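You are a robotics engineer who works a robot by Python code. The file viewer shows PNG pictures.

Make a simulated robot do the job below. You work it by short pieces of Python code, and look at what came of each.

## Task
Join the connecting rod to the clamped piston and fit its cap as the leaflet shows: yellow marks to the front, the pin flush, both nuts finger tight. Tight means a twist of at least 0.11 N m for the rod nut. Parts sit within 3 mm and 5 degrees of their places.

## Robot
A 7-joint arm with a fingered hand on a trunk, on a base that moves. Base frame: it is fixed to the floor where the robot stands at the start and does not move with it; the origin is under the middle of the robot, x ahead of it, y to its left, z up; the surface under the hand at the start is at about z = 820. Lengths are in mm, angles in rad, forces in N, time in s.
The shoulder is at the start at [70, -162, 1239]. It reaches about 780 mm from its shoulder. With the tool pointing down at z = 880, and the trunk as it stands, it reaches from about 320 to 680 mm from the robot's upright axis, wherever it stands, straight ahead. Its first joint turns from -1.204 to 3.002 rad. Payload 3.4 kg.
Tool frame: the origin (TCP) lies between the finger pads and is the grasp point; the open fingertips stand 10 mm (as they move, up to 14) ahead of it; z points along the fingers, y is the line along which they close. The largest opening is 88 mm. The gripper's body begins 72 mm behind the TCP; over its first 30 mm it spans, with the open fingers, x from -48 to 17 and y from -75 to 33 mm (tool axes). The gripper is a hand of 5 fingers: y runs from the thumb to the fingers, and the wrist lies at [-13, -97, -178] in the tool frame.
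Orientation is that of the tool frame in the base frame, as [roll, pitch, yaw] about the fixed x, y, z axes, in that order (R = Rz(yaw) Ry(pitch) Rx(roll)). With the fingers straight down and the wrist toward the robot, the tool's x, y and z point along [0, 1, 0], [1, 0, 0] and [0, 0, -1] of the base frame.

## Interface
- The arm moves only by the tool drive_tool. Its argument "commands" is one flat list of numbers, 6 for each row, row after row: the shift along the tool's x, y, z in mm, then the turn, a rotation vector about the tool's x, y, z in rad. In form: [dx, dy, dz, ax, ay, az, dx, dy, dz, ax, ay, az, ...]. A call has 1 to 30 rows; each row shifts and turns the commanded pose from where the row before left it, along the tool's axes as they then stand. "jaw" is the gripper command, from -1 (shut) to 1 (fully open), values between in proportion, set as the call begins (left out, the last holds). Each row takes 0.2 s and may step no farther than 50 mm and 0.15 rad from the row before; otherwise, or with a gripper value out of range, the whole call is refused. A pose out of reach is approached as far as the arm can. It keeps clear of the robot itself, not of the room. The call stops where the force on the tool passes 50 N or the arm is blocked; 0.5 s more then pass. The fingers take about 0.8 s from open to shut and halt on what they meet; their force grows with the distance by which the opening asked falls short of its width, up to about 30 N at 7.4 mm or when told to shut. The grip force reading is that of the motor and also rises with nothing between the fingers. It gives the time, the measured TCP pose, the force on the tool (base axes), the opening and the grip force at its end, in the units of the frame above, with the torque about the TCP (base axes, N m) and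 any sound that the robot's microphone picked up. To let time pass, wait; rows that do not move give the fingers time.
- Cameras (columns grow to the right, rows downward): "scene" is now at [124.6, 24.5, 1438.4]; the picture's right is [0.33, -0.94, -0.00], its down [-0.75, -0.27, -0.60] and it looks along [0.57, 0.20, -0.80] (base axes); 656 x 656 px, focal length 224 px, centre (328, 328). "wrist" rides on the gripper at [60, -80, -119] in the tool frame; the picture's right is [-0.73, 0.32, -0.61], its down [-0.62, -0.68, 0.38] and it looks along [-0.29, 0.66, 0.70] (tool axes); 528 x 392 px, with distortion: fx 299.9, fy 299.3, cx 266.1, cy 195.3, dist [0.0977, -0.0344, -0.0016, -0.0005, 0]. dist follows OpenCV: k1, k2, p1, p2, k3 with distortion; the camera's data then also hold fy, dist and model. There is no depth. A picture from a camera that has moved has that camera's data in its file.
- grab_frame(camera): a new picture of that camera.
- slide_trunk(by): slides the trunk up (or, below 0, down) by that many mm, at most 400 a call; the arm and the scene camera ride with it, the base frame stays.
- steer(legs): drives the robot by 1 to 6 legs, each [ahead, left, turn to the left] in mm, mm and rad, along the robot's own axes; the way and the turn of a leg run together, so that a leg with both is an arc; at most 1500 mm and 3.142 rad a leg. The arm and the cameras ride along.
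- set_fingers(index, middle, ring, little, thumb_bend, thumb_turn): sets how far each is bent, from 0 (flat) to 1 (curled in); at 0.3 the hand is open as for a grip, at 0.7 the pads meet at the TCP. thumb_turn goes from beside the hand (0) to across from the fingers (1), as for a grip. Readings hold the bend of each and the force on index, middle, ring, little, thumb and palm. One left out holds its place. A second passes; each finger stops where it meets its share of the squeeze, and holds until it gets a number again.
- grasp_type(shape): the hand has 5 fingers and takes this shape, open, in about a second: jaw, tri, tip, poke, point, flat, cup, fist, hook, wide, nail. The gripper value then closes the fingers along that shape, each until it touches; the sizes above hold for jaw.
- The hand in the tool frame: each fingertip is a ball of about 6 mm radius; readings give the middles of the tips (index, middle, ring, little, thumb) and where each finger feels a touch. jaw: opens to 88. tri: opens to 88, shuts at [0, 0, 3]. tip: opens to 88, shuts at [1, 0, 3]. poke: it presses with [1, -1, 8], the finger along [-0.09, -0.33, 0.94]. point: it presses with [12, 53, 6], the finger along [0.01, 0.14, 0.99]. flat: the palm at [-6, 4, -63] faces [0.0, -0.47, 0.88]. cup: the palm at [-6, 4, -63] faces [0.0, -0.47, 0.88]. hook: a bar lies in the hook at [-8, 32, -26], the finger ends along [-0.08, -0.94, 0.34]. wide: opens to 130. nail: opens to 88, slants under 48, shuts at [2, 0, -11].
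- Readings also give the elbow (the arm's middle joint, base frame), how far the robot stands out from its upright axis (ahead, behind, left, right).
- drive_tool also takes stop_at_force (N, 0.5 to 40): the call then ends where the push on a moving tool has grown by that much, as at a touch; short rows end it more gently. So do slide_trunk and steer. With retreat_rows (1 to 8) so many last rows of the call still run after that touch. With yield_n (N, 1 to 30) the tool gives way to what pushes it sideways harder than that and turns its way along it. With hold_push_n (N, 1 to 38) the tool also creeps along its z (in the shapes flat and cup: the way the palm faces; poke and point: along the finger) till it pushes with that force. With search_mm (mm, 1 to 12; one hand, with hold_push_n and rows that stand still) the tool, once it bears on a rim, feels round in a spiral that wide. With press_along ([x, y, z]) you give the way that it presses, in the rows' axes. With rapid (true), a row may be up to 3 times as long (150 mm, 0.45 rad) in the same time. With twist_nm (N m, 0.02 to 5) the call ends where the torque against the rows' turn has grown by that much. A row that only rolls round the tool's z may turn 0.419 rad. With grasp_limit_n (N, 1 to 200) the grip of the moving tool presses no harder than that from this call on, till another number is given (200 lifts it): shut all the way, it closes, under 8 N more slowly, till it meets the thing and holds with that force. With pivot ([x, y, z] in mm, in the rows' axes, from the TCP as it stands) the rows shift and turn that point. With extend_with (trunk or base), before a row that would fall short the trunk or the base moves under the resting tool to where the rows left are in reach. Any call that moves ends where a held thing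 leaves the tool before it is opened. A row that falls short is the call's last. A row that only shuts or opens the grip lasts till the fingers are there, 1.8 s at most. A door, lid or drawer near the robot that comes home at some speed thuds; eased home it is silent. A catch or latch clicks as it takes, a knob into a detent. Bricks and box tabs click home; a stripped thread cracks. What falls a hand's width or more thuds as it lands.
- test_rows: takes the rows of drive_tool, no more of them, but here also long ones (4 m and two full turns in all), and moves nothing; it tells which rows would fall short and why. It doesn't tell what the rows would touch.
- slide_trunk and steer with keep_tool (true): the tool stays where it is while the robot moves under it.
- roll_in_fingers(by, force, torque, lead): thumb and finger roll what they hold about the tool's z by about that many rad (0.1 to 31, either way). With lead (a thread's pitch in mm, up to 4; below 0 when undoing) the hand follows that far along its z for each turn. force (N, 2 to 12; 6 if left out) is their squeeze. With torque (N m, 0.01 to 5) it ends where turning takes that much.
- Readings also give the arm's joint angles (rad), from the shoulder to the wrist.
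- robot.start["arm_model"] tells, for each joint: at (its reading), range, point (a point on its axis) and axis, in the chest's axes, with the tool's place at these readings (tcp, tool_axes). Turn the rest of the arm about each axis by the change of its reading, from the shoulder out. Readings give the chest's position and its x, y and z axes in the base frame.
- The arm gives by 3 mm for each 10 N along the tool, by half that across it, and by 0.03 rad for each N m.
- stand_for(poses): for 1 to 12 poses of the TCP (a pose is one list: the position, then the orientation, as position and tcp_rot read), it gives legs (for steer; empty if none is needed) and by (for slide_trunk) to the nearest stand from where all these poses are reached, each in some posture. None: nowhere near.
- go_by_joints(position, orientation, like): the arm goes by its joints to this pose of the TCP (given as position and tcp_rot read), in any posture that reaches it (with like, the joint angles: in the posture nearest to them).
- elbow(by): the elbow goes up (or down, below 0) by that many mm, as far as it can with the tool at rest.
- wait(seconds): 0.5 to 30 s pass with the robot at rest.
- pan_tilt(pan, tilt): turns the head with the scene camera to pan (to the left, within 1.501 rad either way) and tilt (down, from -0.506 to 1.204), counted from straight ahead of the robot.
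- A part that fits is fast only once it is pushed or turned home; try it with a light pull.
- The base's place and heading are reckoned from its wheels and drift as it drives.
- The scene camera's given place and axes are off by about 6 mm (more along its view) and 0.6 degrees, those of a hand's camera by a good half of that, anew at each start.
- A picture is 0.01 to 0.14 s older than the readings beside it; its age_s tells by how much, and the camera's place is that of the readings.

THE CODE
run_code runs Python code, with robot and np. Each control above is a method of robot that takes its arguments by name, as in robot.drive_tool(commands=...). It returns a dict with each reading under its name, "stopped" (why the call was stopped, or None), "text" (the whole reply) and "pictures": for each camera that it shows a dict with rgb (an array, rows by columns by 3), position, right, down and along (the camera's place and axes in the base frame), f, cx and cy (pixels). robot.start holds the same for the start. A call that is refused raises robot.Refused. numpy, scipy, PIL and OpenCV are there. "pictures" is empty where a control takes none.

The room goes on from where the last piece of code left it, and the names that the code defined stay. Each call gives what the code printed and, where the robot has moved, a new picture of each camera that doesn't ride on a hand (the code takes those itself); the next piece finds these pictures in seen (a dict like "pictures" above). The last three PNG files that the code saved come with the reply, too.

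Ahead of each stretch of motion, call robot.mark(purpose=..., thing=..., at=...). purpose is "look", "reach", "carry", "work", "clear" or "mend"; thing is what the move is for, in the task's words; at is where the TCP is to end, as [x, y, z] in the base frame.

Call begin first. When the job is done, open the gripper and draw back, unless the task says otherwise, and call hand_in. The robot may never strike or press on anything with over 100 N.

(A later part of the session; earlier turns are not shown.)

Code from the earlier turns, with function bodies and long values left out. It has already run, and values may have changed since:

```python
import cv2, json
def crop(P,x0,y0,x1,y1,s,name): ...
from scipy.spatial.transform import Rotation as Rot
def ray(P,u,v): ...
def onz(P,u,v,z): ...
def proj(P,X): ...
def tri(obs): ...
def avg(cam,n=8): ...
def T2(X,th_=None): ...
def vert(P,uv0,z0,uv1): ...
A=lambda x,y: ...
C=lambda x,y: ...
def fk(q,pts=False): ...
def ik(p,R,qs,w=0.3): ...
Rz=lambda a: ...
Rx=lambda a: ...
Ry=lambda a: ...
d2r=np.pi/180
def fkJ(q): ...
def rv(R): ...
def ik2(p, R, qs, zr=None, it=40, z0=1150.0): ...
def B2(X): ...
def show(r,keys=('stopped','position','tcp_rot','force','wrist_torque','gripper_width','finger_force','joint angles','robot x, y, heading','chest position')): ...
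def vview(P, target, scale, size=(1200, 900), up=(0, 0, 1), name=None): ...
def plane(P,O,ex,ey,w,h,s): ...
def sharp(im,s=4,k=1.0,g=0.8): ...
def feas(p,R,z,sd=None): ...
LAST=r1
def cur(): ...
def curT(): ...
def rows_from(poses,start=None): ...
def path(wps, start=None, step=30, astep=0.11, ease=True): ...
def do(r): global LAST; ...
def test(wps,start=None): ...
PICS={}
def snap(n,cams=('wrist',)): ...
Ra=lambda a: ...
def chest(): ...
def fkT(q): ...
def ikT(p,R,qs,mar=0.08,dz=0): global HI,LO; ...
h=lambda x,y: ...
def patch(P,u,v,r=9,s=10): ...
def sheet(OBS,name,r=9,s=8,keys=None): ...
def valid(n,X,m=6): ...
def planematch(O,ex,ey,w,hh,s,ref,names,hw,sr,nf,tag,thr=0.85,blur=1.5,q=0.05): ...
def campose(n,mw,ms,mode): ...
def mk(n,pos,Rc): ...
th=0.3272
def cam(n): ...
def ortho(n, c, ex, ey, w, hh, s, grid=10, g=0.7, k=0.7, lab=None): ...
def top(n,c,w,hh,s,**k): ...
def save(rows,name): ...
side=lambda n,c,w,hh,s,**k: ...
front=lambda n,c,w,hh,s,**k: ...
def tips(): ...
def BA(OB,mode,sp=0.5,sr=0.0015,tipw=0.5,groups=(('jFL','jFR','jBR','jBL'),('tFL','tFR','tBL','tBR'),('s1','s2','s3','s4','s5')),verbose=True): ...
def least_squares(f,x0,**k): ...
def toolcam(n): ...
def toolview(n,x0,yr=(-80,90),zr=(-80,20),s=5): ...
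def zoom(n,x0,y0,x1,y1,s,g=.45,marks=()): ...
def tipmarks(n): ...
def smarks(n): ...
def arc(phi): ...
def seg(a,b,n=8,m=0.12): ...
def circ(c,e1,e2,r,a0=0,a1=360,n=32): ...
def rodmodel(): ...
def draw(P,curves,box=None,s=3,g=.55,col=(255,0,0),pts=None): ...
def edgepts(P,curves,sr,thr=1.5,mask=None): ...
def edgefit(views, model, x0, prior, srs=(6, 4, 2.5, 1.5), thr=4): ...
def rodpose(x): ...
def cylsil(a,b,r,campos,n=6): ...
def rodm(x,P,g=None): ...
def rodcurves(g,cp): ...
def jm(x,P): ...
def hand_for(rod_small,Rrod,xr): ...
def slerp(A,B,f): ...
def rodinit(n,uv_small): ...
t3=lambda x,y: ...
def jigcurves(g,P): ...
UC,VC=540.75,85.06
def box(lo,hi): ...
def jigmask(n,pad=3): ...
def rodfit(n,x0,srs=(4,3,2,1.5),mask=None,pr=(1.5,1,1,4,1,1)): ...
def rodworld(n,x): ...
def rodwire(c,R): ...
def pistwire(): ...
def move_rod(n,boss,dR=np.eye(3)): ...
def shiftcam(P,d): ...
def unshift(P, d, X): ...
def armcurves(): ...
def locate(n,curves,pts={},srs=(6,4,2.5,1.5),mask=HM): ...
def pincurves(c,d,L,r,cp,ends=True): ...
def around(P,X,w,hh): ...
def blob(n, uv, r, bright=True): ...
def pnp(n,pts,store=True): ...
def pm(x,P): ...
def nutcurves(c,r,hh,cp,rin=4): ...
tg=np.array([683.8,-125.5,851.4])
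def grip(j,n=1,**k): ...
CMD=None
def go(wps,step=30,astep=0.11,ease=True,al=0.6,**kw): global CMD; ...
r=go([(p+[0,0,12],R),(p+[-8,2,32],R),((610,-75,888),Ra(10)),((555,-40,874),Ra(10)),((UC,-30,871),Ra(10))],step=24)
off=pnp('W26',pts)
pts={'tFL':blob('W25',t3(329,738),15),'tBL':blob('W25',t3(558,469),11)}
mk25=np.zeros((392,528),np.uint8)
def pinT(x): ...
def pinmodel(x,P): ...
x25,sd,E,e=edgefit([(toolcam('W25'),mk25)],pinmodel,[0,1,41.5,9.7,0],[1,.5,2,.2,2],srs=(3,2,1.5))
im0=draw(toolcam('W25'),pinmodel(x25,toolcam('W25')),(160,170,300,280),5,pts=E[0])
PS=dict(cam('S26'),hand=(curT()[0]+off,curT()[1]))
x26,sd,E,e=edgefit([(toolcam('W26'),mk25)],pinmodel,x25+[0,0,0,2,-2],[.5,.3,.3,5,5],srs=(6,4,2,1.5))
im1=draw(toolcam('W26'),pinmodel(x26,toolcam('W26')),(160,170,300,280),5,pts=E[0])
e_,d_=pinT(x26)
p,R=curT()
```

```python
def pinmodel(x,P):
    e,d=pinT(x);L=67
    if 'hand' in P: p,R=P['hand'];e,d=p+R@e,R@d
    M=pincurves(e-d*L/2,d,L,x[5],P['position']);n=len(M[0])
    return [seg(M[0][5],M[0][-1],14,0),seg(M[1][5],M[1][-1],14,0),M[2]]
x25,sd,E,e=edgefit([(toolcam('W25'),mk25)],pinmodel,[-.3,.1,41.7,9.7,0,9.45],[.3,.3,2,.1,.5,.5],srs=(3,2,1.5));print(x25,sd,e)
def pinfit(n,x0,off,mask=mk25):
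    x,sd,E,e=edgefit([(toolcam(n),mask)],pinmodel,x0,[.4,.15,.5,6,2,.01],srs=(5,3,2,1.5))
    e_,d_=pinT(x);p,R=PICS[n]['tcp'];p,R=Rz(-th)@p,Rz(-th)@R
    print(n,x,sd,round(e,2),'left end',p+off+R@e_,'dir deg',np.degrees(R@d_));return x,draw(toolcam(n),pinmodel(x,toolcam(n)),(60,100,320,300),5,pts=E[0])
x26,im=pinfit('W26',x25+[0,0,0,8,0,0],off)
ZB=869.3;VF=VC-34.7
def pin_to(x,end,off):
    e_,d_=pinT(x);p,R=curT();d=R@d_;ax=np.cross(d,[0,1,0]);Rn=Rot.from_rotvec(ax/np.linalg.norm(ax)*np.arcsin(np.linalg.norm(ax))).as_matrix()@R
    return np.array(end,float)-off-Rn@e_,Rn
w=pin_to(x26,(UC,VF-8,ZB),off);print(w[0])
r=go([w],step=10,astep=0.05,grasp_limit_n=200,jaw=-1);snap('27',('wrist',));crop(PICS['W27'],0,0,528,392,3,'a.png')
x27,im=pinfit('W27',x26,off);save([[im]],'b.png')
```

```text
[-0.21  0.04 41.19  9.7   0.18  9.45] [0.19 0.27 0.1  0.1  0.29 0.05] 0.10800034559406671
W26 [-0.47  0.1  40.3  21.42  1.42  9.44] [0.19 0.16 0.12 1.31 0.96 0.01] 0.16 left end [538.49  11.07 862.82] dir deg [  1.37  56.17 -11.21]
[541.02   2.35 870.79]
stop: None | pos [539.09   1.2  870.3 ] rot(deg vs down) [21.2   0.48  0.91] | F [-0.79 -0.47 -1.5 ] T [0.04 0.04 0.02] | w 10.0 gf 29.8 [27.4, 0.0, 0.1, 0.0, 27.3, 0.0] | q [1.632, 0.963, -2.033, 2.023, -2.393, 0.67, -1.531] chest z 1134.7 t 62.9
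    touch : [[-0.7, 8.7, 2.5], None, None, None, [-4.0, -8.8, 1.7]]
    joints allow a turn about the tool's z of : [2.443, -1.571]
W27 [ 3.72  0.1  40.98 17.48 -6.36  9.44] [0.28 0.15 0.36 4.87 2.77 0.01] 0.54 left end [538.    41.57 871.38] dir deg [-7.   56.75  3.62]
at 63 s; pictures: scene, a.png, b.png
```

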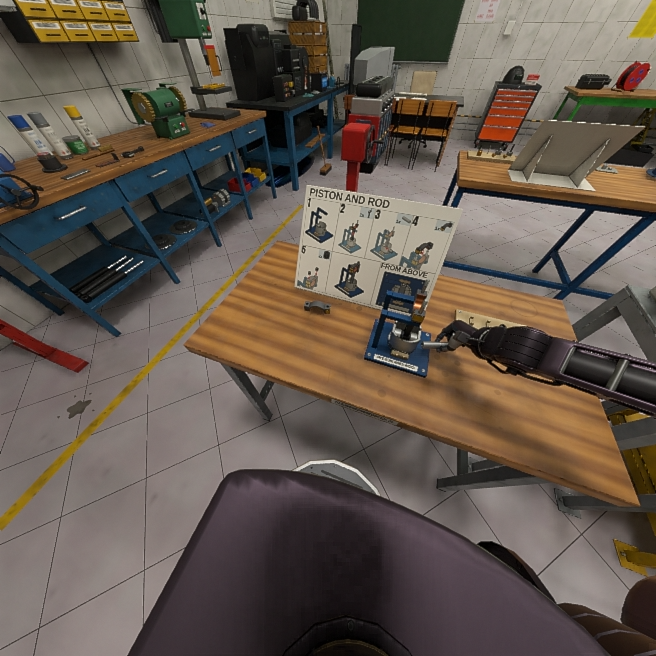

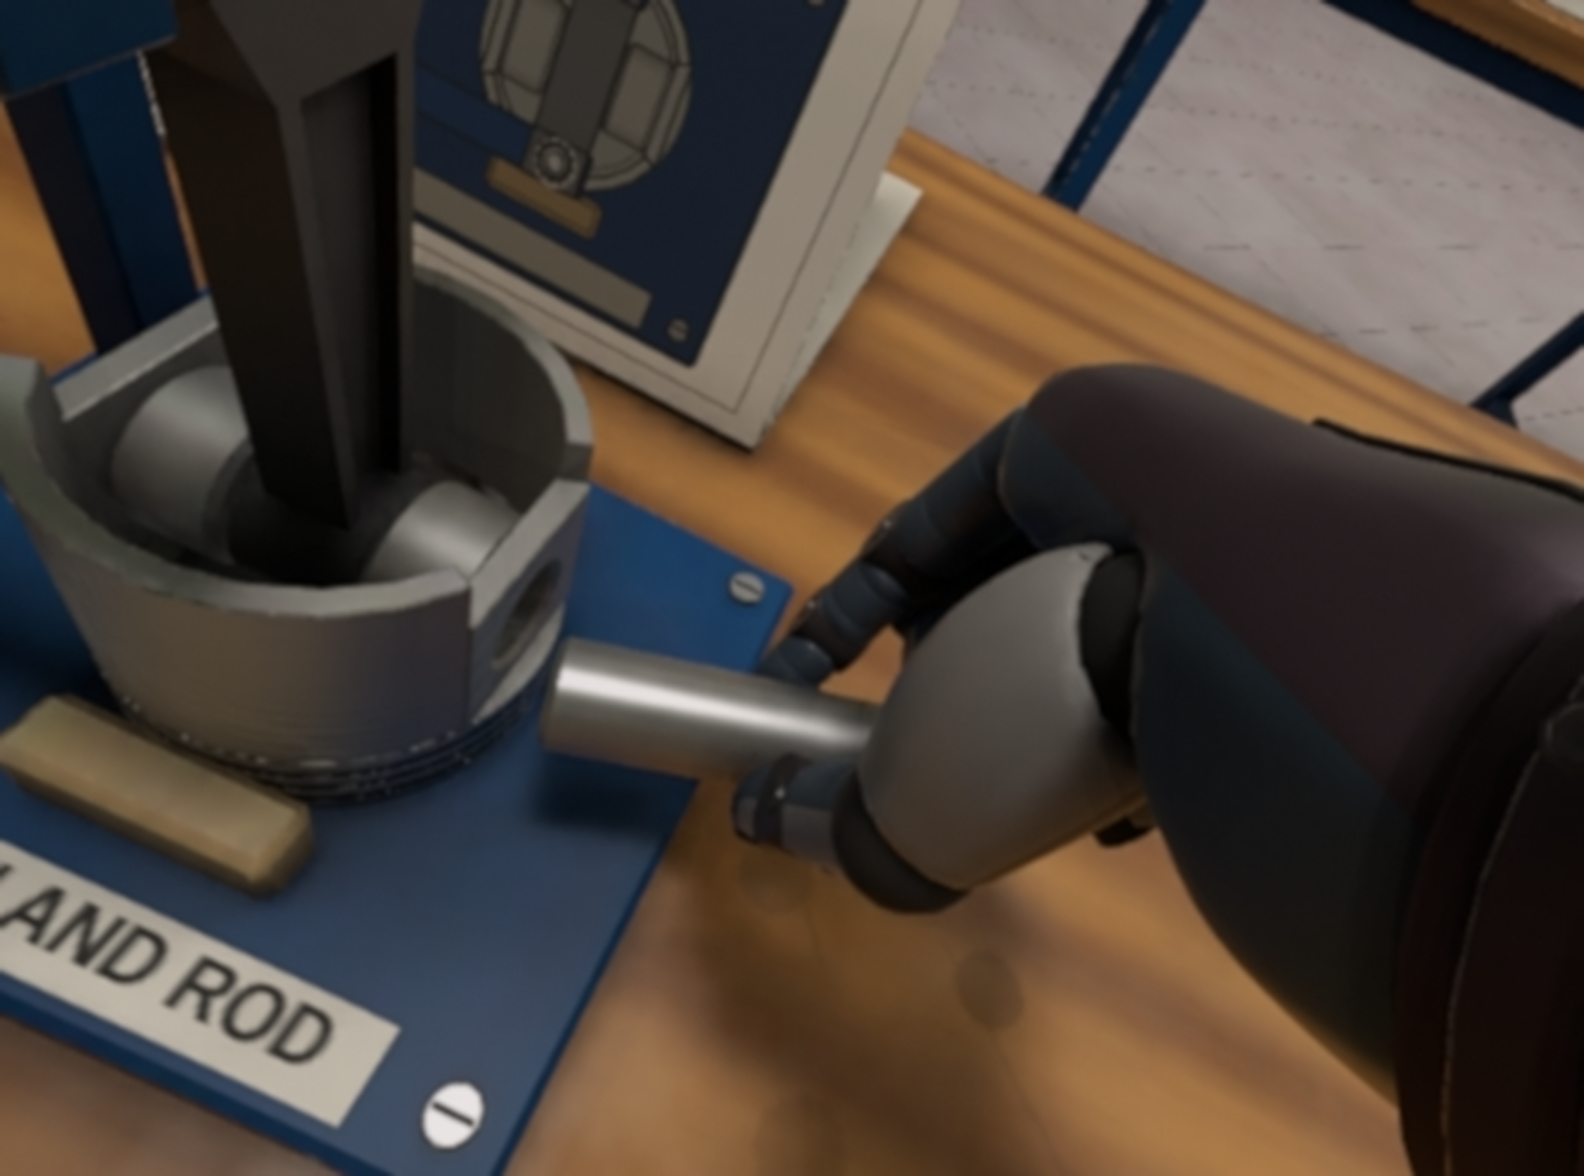

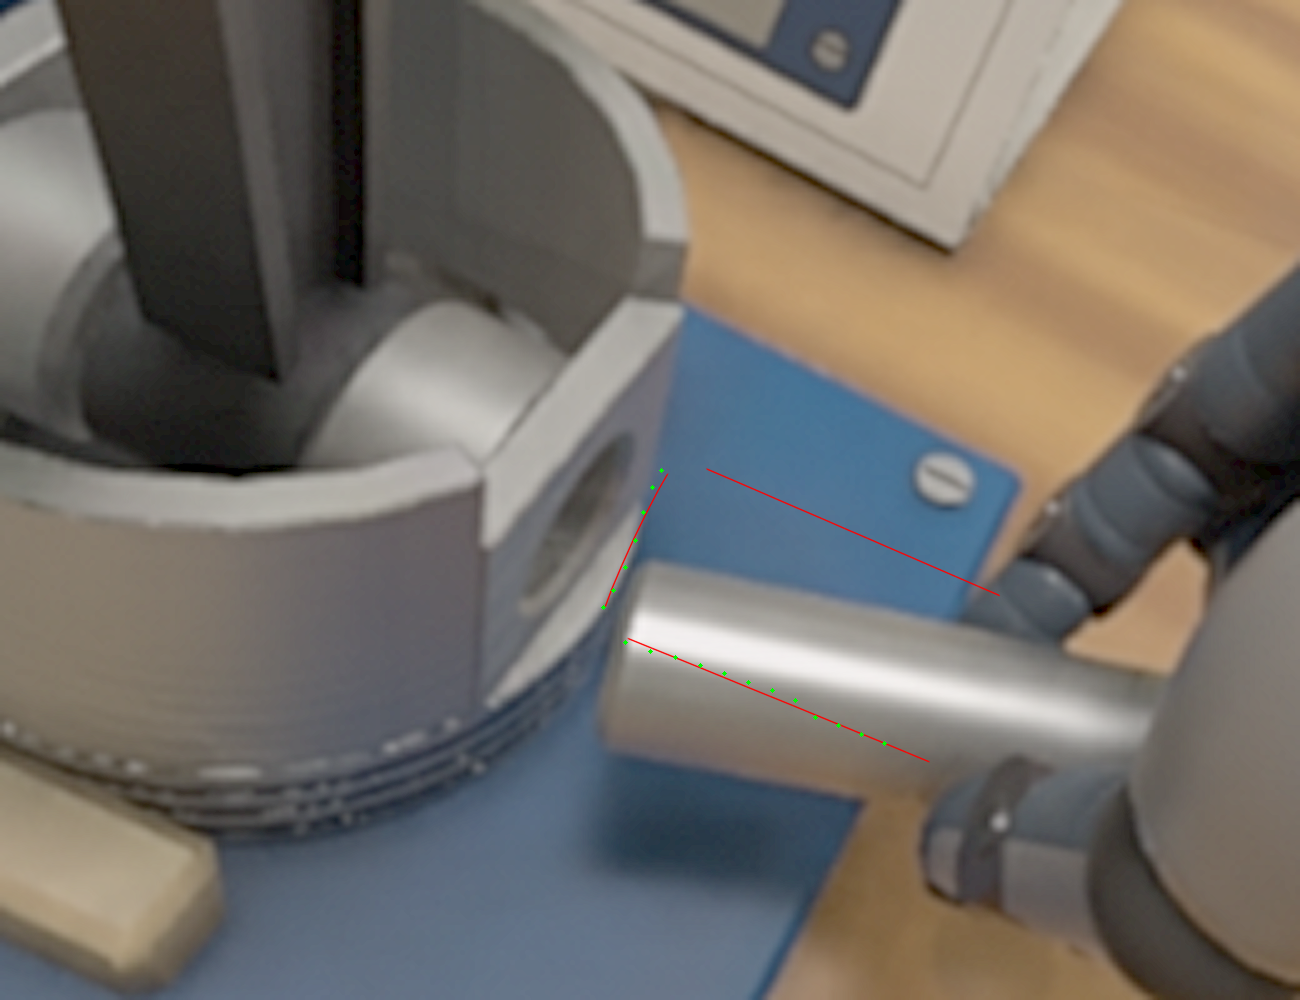

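```python
print(LAST['fingertips'],PICS['W26']['read']['fingertips'])
snap('27',('scene',))
pts={'jFR':t3(453,1114),'jBR':t3(746,588),'lBR':t3(677,329)};off=pnp('W27',pts)
mk27=np.zeros((392,528),np.uint8);cv2.fillPoly(mk27,[np.array([(248,222),(275,190),(528,100),(528,392),(240,392),(243,256),(262,249),(286,252),(290,232)])],1)
for st_ in([21,-12],[30,-6],[40,0]):
    x27,im=pinfit('W27',[-.3,.1,39.5,*st_,9.45],off,mk27)
x27,im=pinfit('W27',[-.3,.1,39.5,30,-8,9.45],off,mk27)
PS=dict(cam('S27'),hand=(curT()[0]+off,curT()[1]))
save([[im]],'a.png');save([[draw(PS,pinmodel(x27,PS),(395,320,465,370),14),zoom('S27',395,320,465,370,14,.55)]],'b.png')
save([[top('W27',(540,25,835),110,90,7),top('W26',(540,0,820),110,90,7)]],'c.png')
```

```text
[[0.6, 10.9, 2.5], [-6.6, -2.0, -49.3], [-21.1, -2.7, -54.1], [-31.7, -5.0, -58.5], [-6.0, -11.9, 1.4]] [[0.6, 10.6, 3.1], [-6.6, -2.0, -49.3], [-20.4, -4.1, -55.3], [-31.7, -5.0, -58.5], [-0.1, -13.3, 2.2]]
W27 cam corr [ 1.03  1.14 -0.06] [ 0.02  0.   -0.06] res [-0.16 -0.07  0.16 -0.31  0.03  0.35]
   true TCP - read TCP [ 1.01  1.09 -0.07]
W27 [ -0.46   0.07  38.85  18.92 -18.62   9.45] [0.15 0.15 0.25 1.49 0.71 0.01] 0.14 left end [527.28  39.13 871.08] dir deg [-18.22  54.3    1.34]
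W27 [ -0.44   0.1   40.15  17.59 -19.25   9.45] [0.15 0.15 0.27 1.62 0.78 0.01] 0.19 left end [526.4   40.17 871.96] dir deg [-18.92  54.02   2.59]
W27 [ -0.48   0.07  37.66  18.27 -18.9    9.45] [0.14 0.15 0.2  1.48 0.71 0.01] 0.13 left end [527.43  37.92 871.45] dir deg [-18.54  54.18   1.96]
W27 [ -0.45   0.1   40.23  17.5  -19.29   9.45] [0.15 0.15 0.24 1.63 0.78 0.01] 0.18 left end [526.34  40.24 872.02] dir deg [-18.96  54.     2.68]
at 63 s; pictures: a.png, b.png, c.png
```

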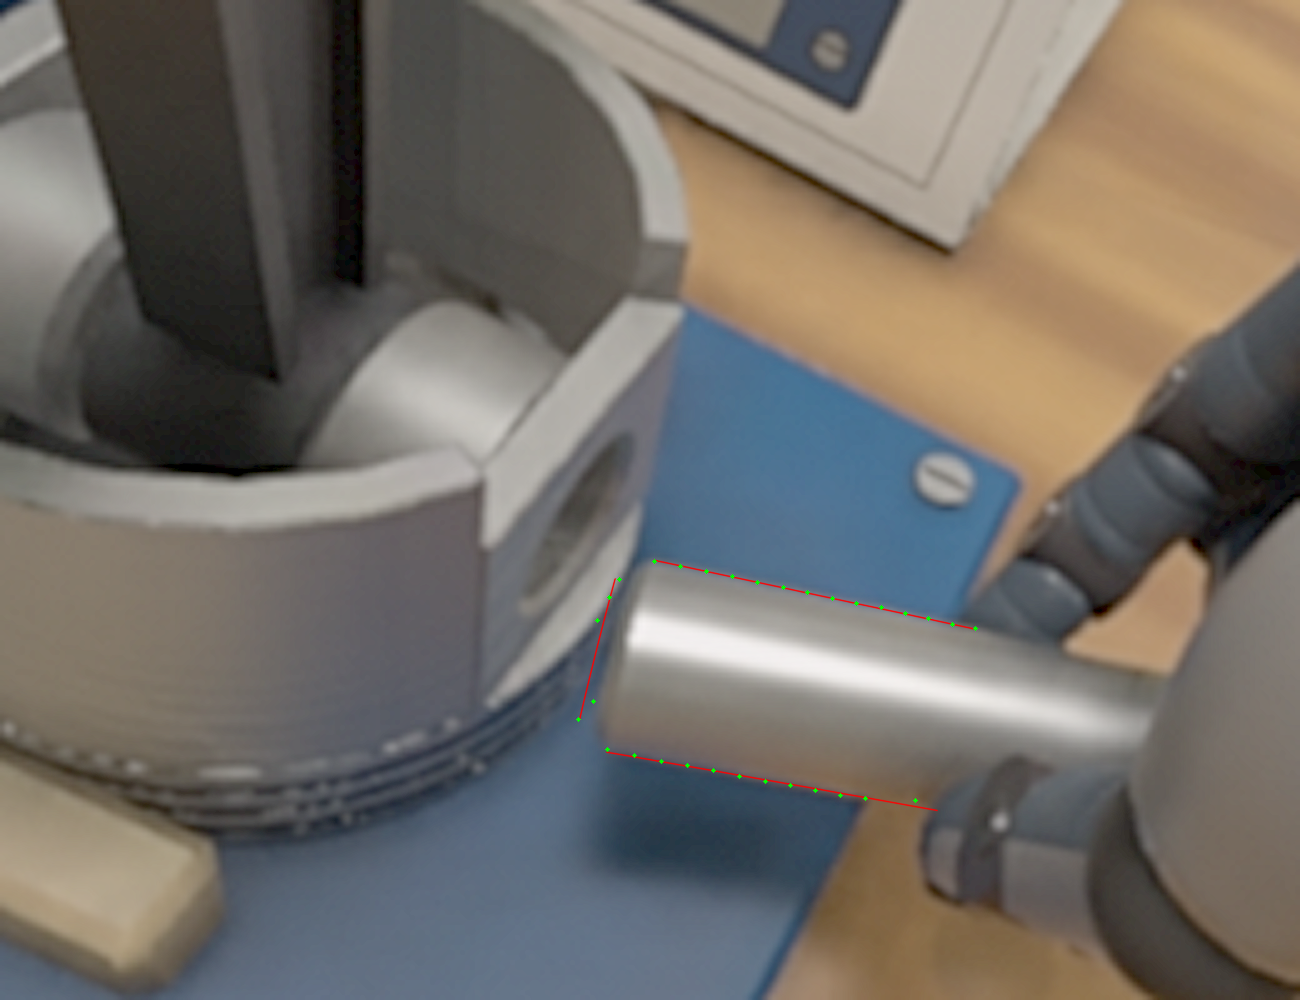

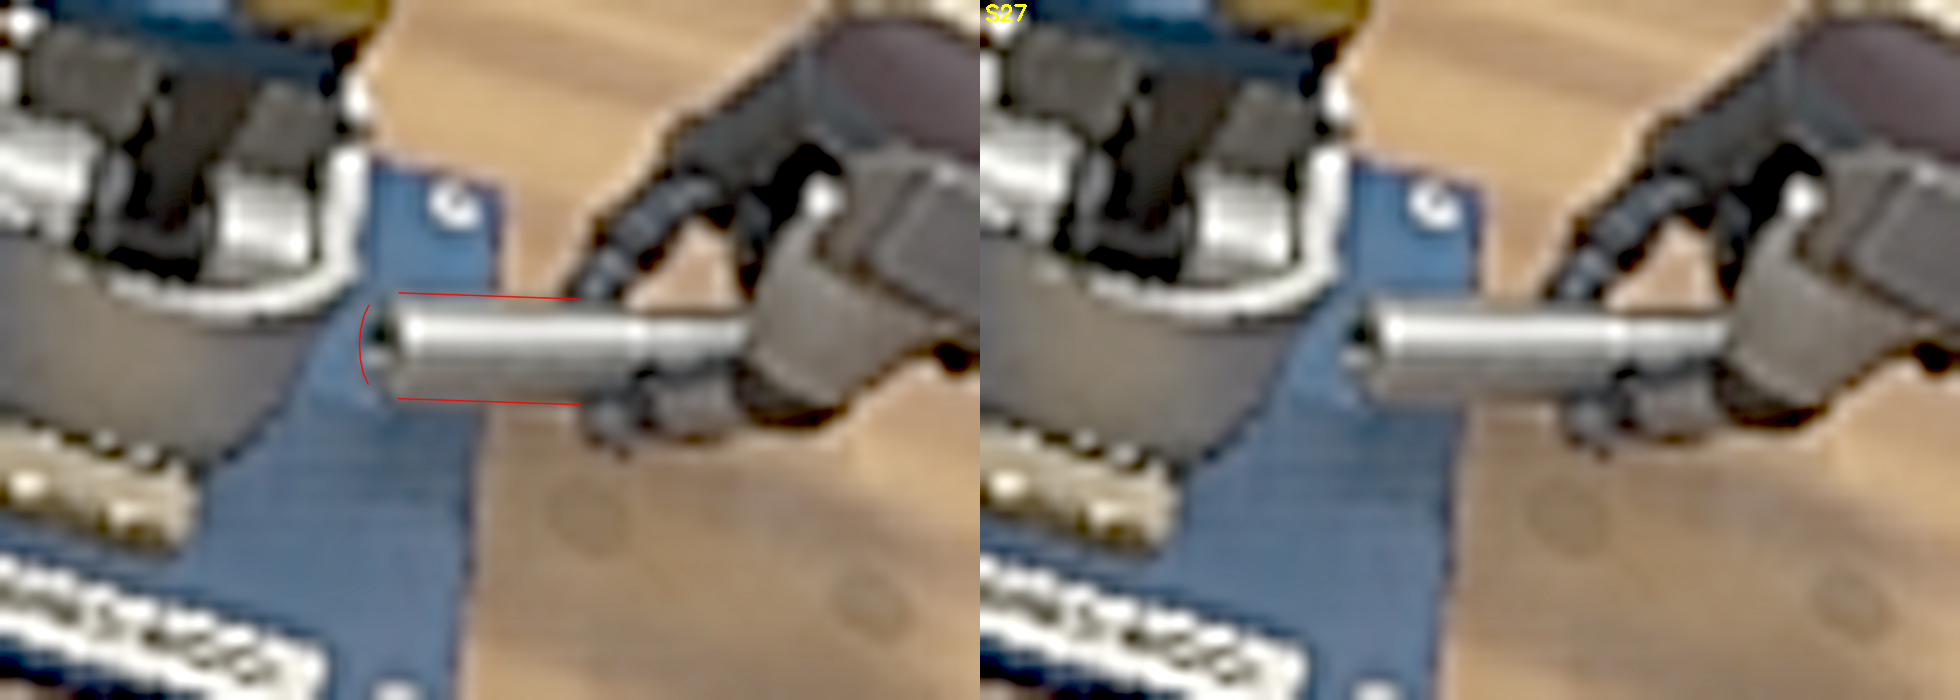

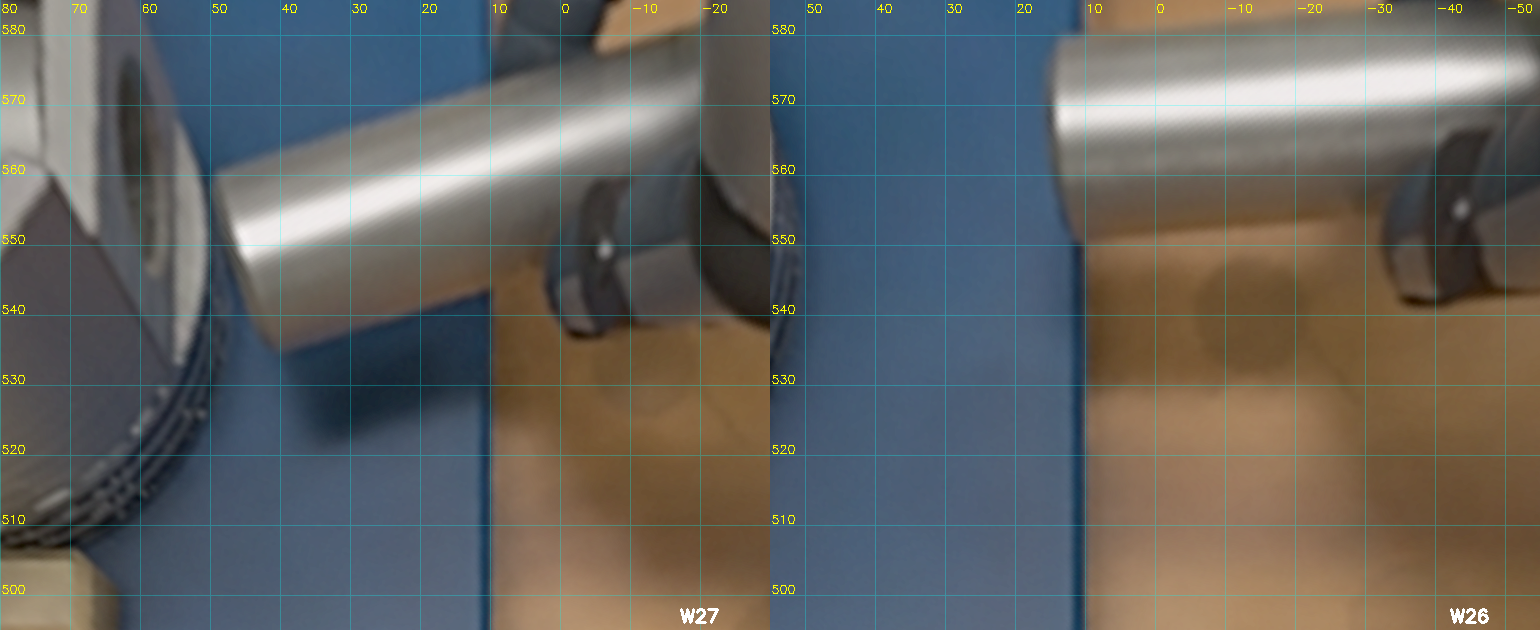

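```python
r=do(robot.drive_tool(commands=[0.]*12,grasp_limit_n=15));print(r['fingertips'])
snap('28',('wrist',));crop(PICS['W28'],0,0,528,392,3,'a.png')
x28,im=pinfit('W28',[-.3,.1,38,20,-15,9.45],off,mk27);save([[im]],'b.png')
save([[top('W28',(540,25,835),110,90,8)]],'c.png')
```

```text
stop: None | pos [538.96   1.14 870.3 ] rot(deg vs down) [21.2   0.48  0.91] | F [-0.16 -0.16 -0.8 ] T [-0.02  0.01 -0.01] | w 11.1 gf 15.7 [15.9, 0.0, 0.0, 0.0, 15.8, 0.0] | q [1.632, 0.963, -2.033, 2.023, -2.393, 0.67, -1.531] chest z 1134.7 t 63.8
    mean force : [0.0, -0.27, -1.14]
    touch : [[0.6, 9.2, 2.6], None, None, None, [4.5, -9.8, 2.3]]
    joints allow a turn about the tool's z of : [2.443, -1.571]
[[0.5, 11.0, 3.9], [-6.6, -2.0, -49.3], [-21.1, -2.7, -54.1], [-31.7, -5.0, -58.5], [6.0, -13.1, 2.3]]
W28 [ -4.22   0.12  39.26   3.94 -14.59   9.45] [0.21 0.15 0.12 1.91 0.95 0.01] 0.52 left end [525.33  38.34 881.39] dir deg [-15.21  52.75  16.41]
at 64 s; pictures: scene, a.png, b.png, c.png
```

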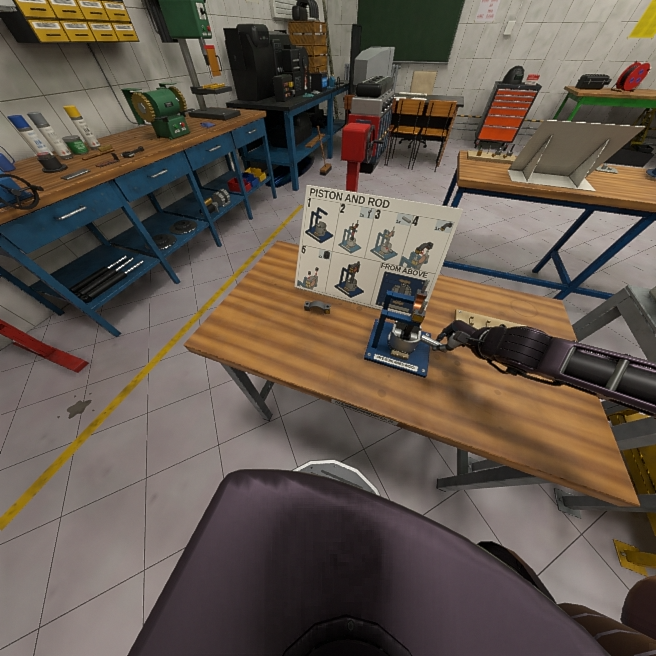

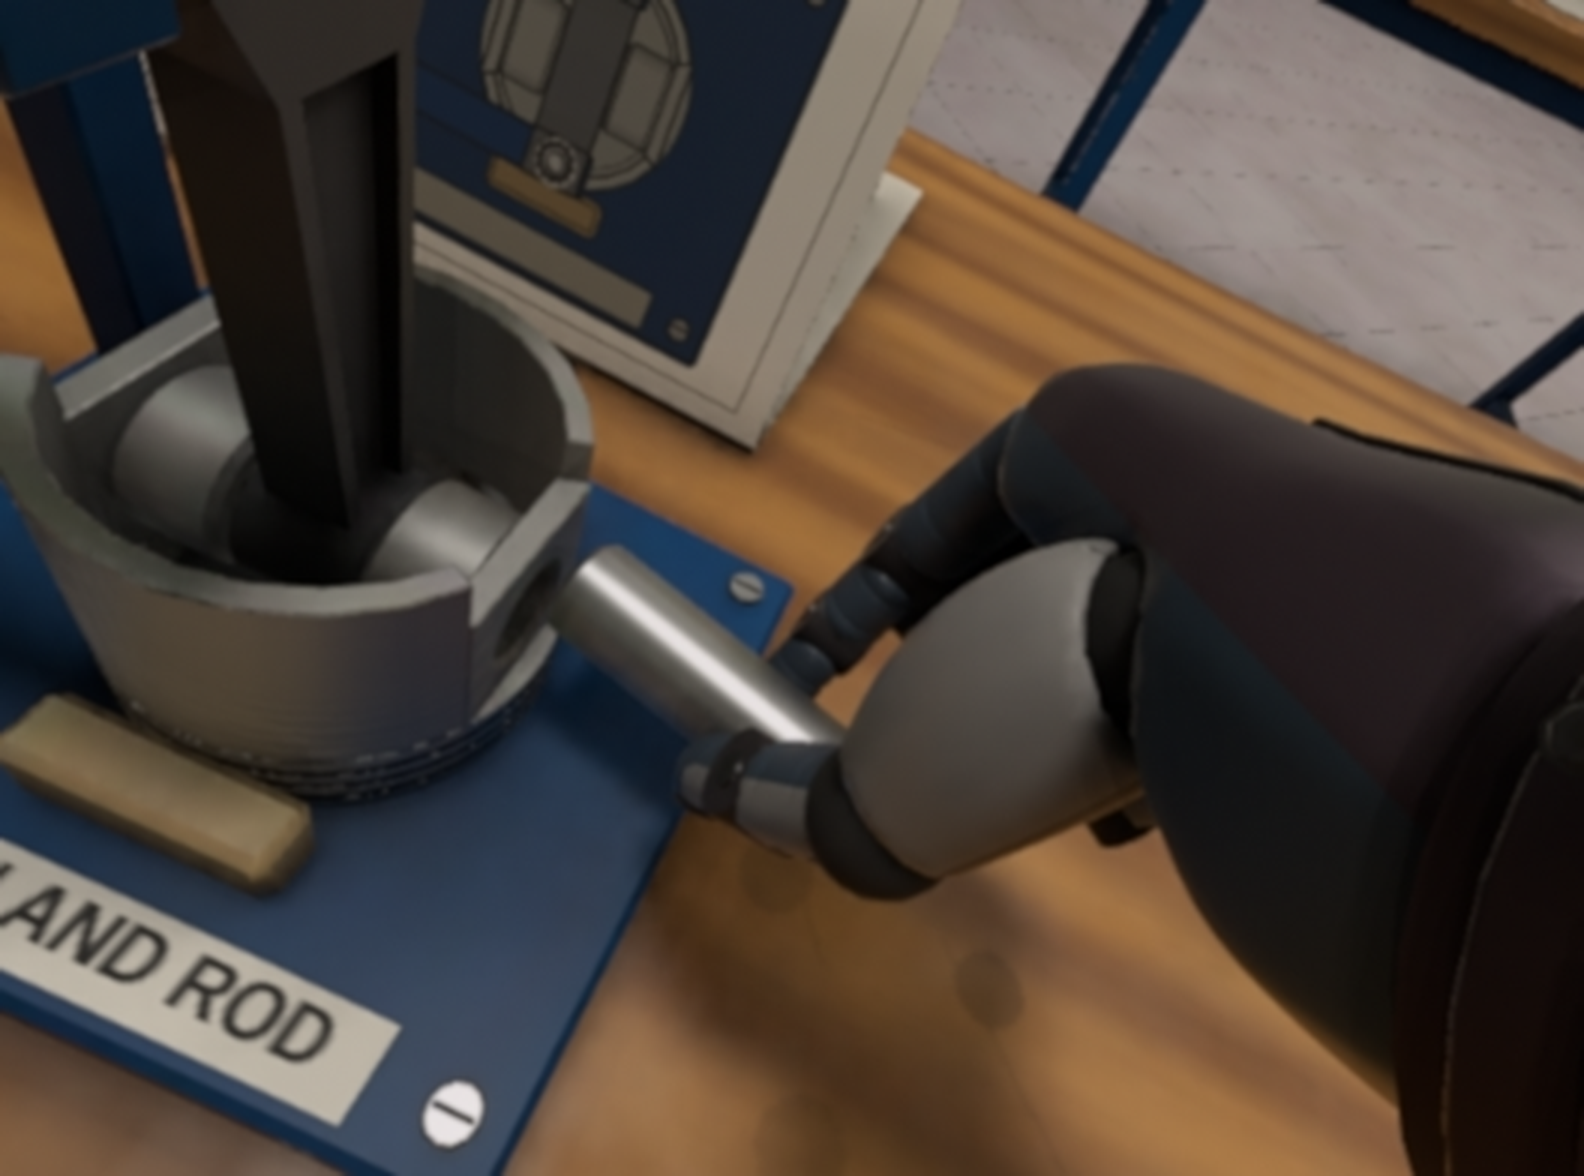

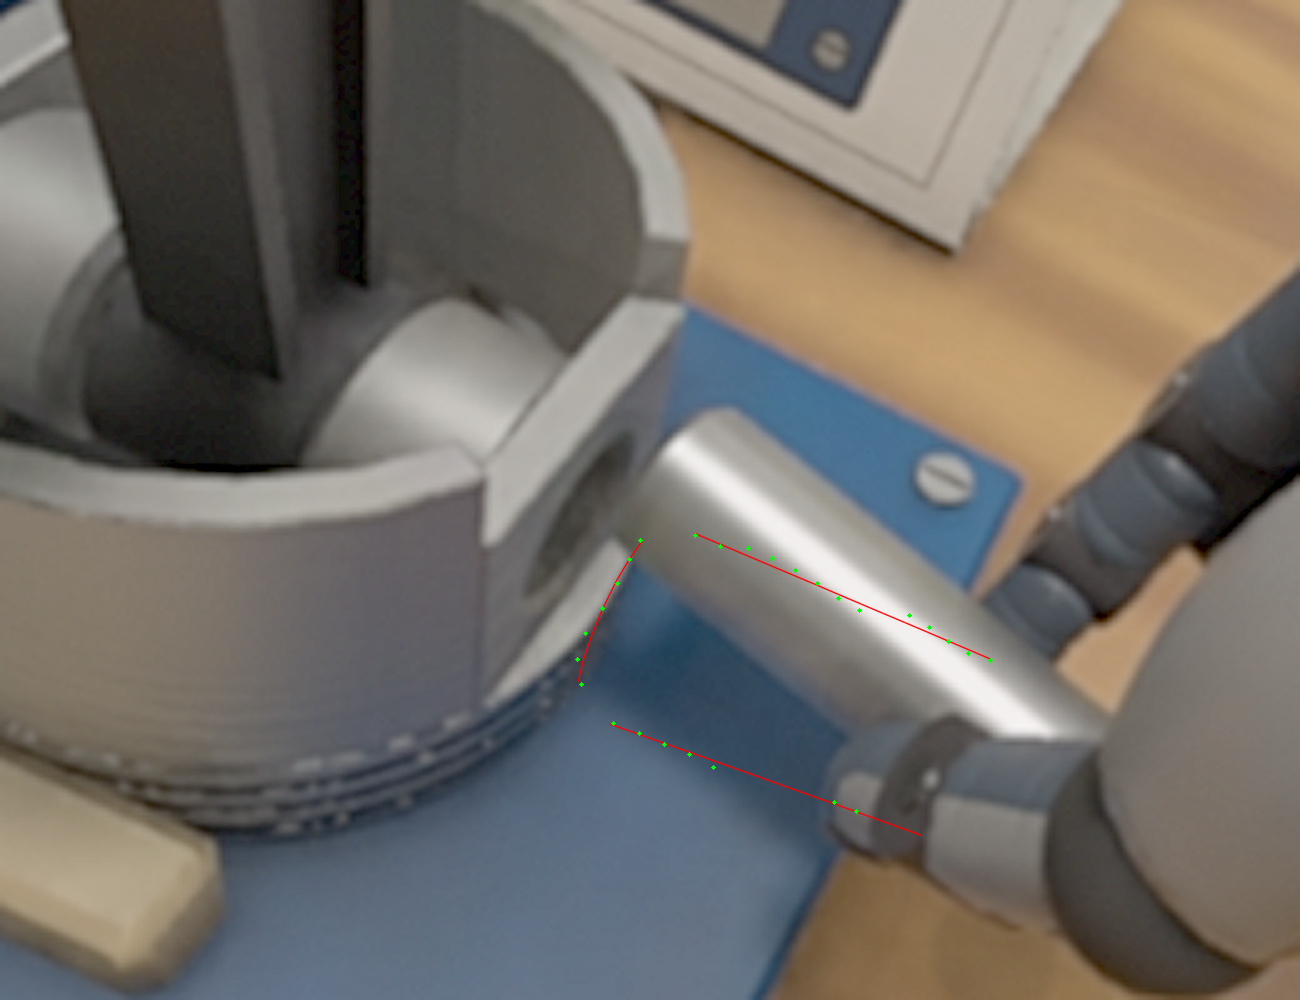

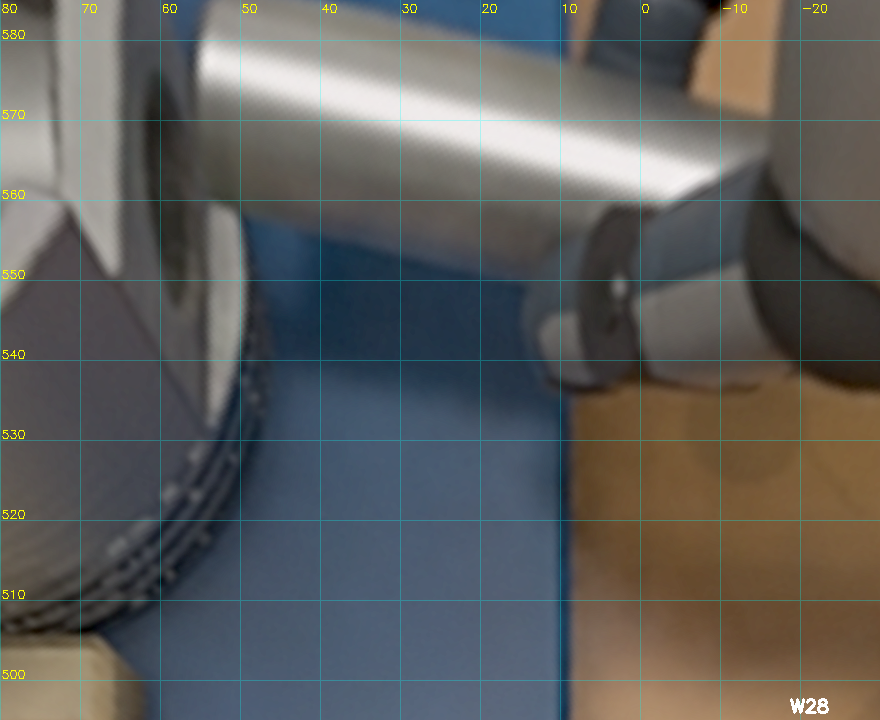

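```python
for i in range(2):
    r=robot.wait(seconds=0.6);LAST=r;print(r['clock'],r['fingertips'][0],r['fingertips'][4],r['touch'][0],r['touch'][4],r['finger_force'],r['bend'])
snap('29',('wrist',))
x29,im=pinfit('W29',[-.3,.1,43,22,12,9.45],off,None);save([[im]],'b.png')
save([[top('W29',(540,25,835),110,90,8)]],'c.png')
```

```text
64.4 [2.8, 11.8, 3.7] [-0.5, -14.4, 1.1] [2.5, 8.1, 3.1] [-1.2, -9.8, 1.7] 15.3 [0.64, 1.0, 1.0, 1.0, 0.62, 1.0]
65.0 [2.8, 11.8, 3.7] [1.2, -13.9, 2.4] [1.4, 8.1, 4.4] [0.9, -10.6, 2.6] 14.8 [0.64, 1.0, 1.0, 1.0, 0.62, 1.0]
W29 [ 4.04  0.09 42.85 26.98 11.27  9.45] [0.28 0.15 0.38 2.05 1.52 0.01] 0.65 left end [550.77  44.49 865.5 ] dir deg [ 8.99 56.25 -6.18]
at 65 s; pictures: scene, b.png, c.png
```

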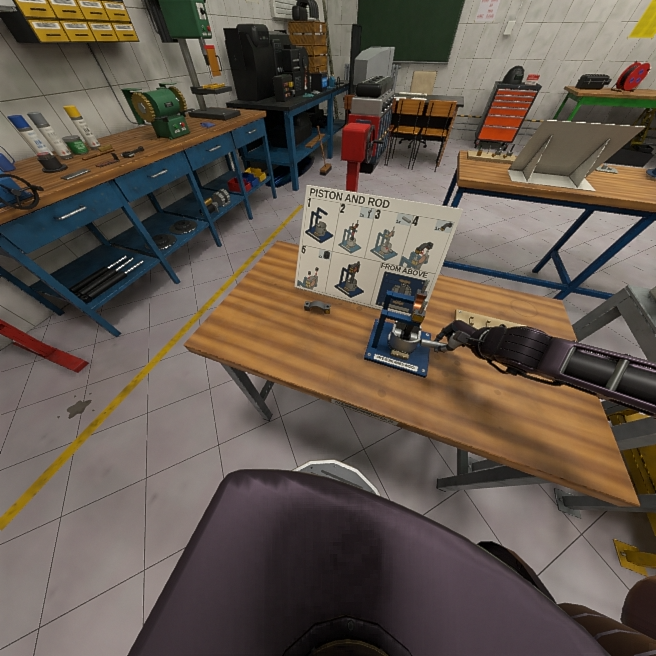

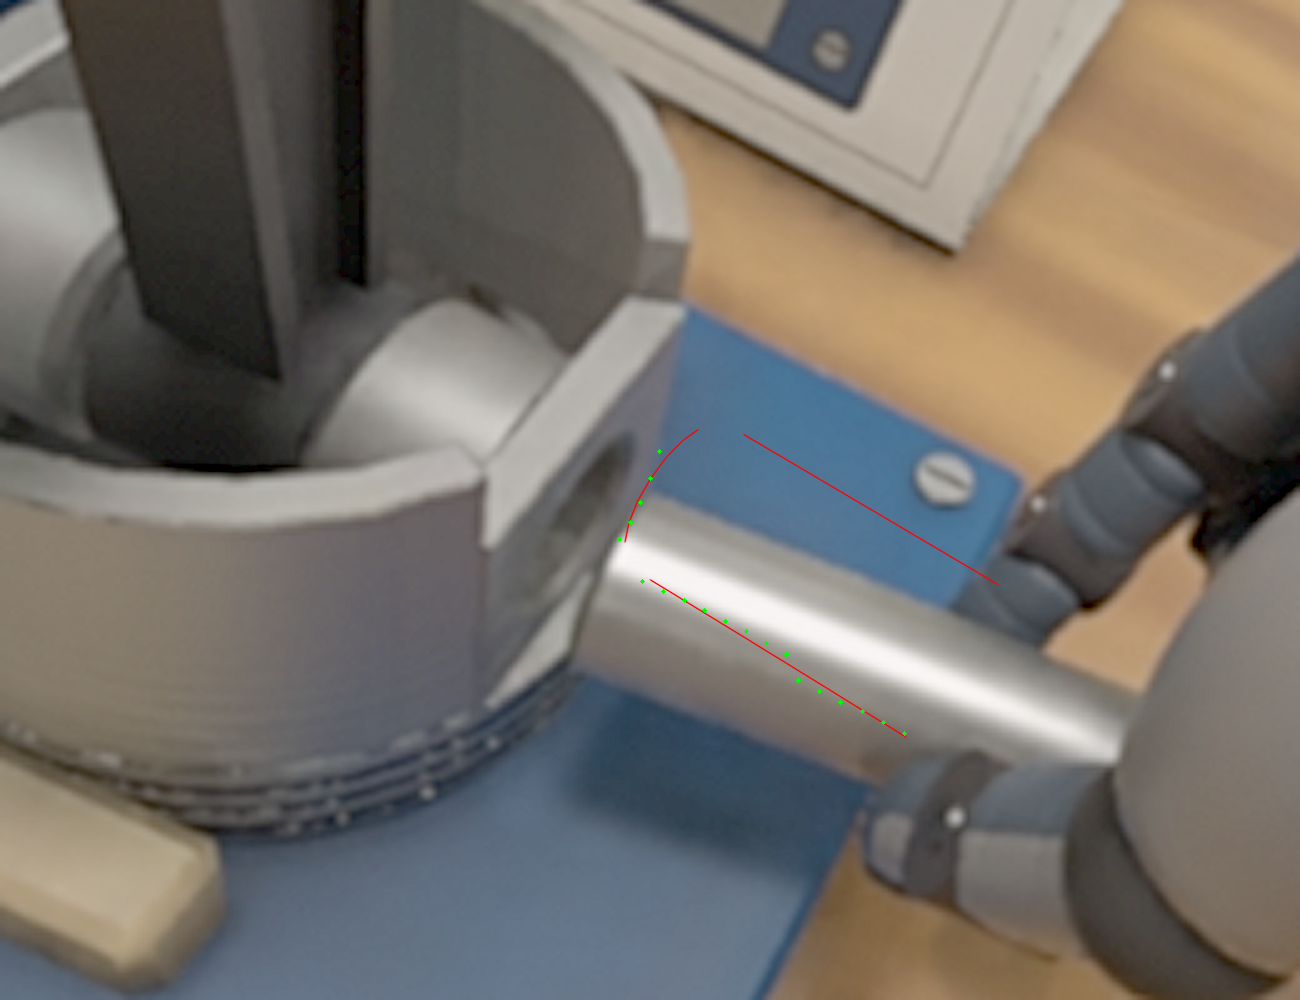

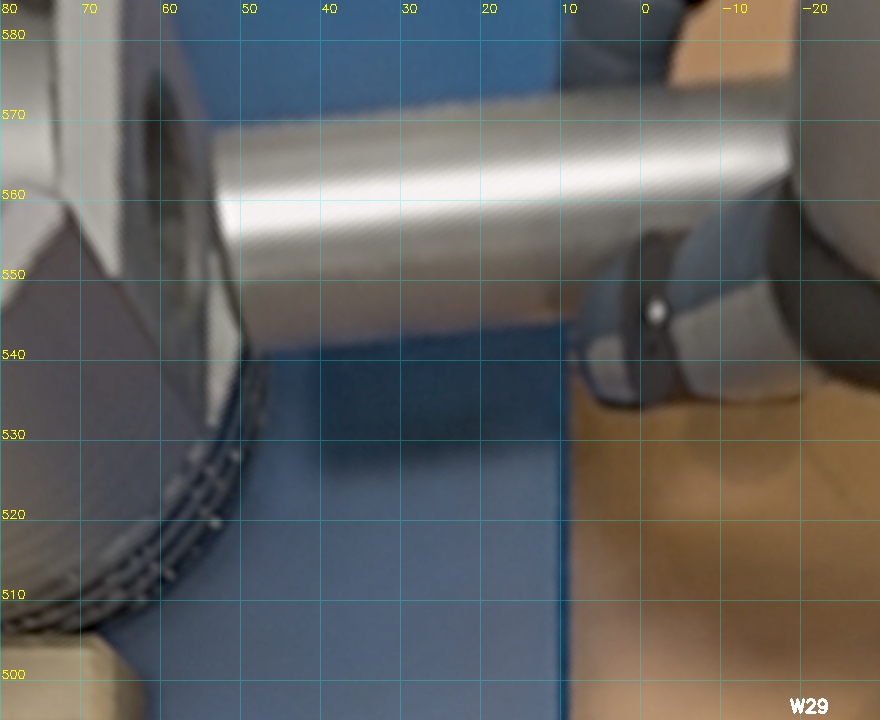

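```python
off=pnp('W29',{'jFR':t3(454,1113),'jBR':t3(747,588),'lBR':t3(678,329)})
def pinfit(n,x0,off,mask=mk25,pr=(.8,.3,2,3,3,.01)):
    x,sd,E,e=edgefit([(toolcam(n),mask)],pinmodel,x0,pr,srs=(5,3,2,1.5))
    e_,d_=pinT(x);p,R=PICS[n]['tcp'];p,R=Rz(-th)@p,Rz(-th)@R
    print(n,x,sd,round(e,2),'left end',p+off+R@e_,'dir deg',np.degrees(R@d_));return x,draw(toolcam(n),pinmodel(x,toolcam(n)),(60,100,320,300),5,pts=E[0])
x29,im=pinfit('W29',[-1,.5,42.5,21,-5,9.45],off)
P=cam('W29');U_,V_,Z_=np.eye(3);im2=draw(P,[circ((UC,VF,ZB),U_,Z_,rr) for rr in(9.5,11.3)],(60,100,320,300),5,col=(0,255,255))
save([[cv2.addWeighted(im,.5,im2,.5,0)]],'b.png')
# where does the bore's mouth lie, seen from W4, W26, W27
vs=[(cam(n),None) for n in('W4','W26','W27')]
ims=[side(n,(UC,VF,ZB),40,40,12,grid=5,g=.5) for n in('W4','W26','W27')];save([ims],'a.png')
```

```text
W29 cam corr [ 0.97  1.18 -0.05] [ 0.02  0.   -0.02] res [-0.11 -0.04  0.1  -0.35  0.    0.35]
   true TCP - read TCP [ 0.96  1.18 -0.06]
W29 [-0.72  0.36 41.36 17.4  -7.47  9.45] [0.23 0.33 0.16 1.41 0.85 0.01] 0.15 left end [533.42  43.4  872.55] dir deg [-8.06 56.61  3.67]
at 65 s; pictures: b.png, a.png
```

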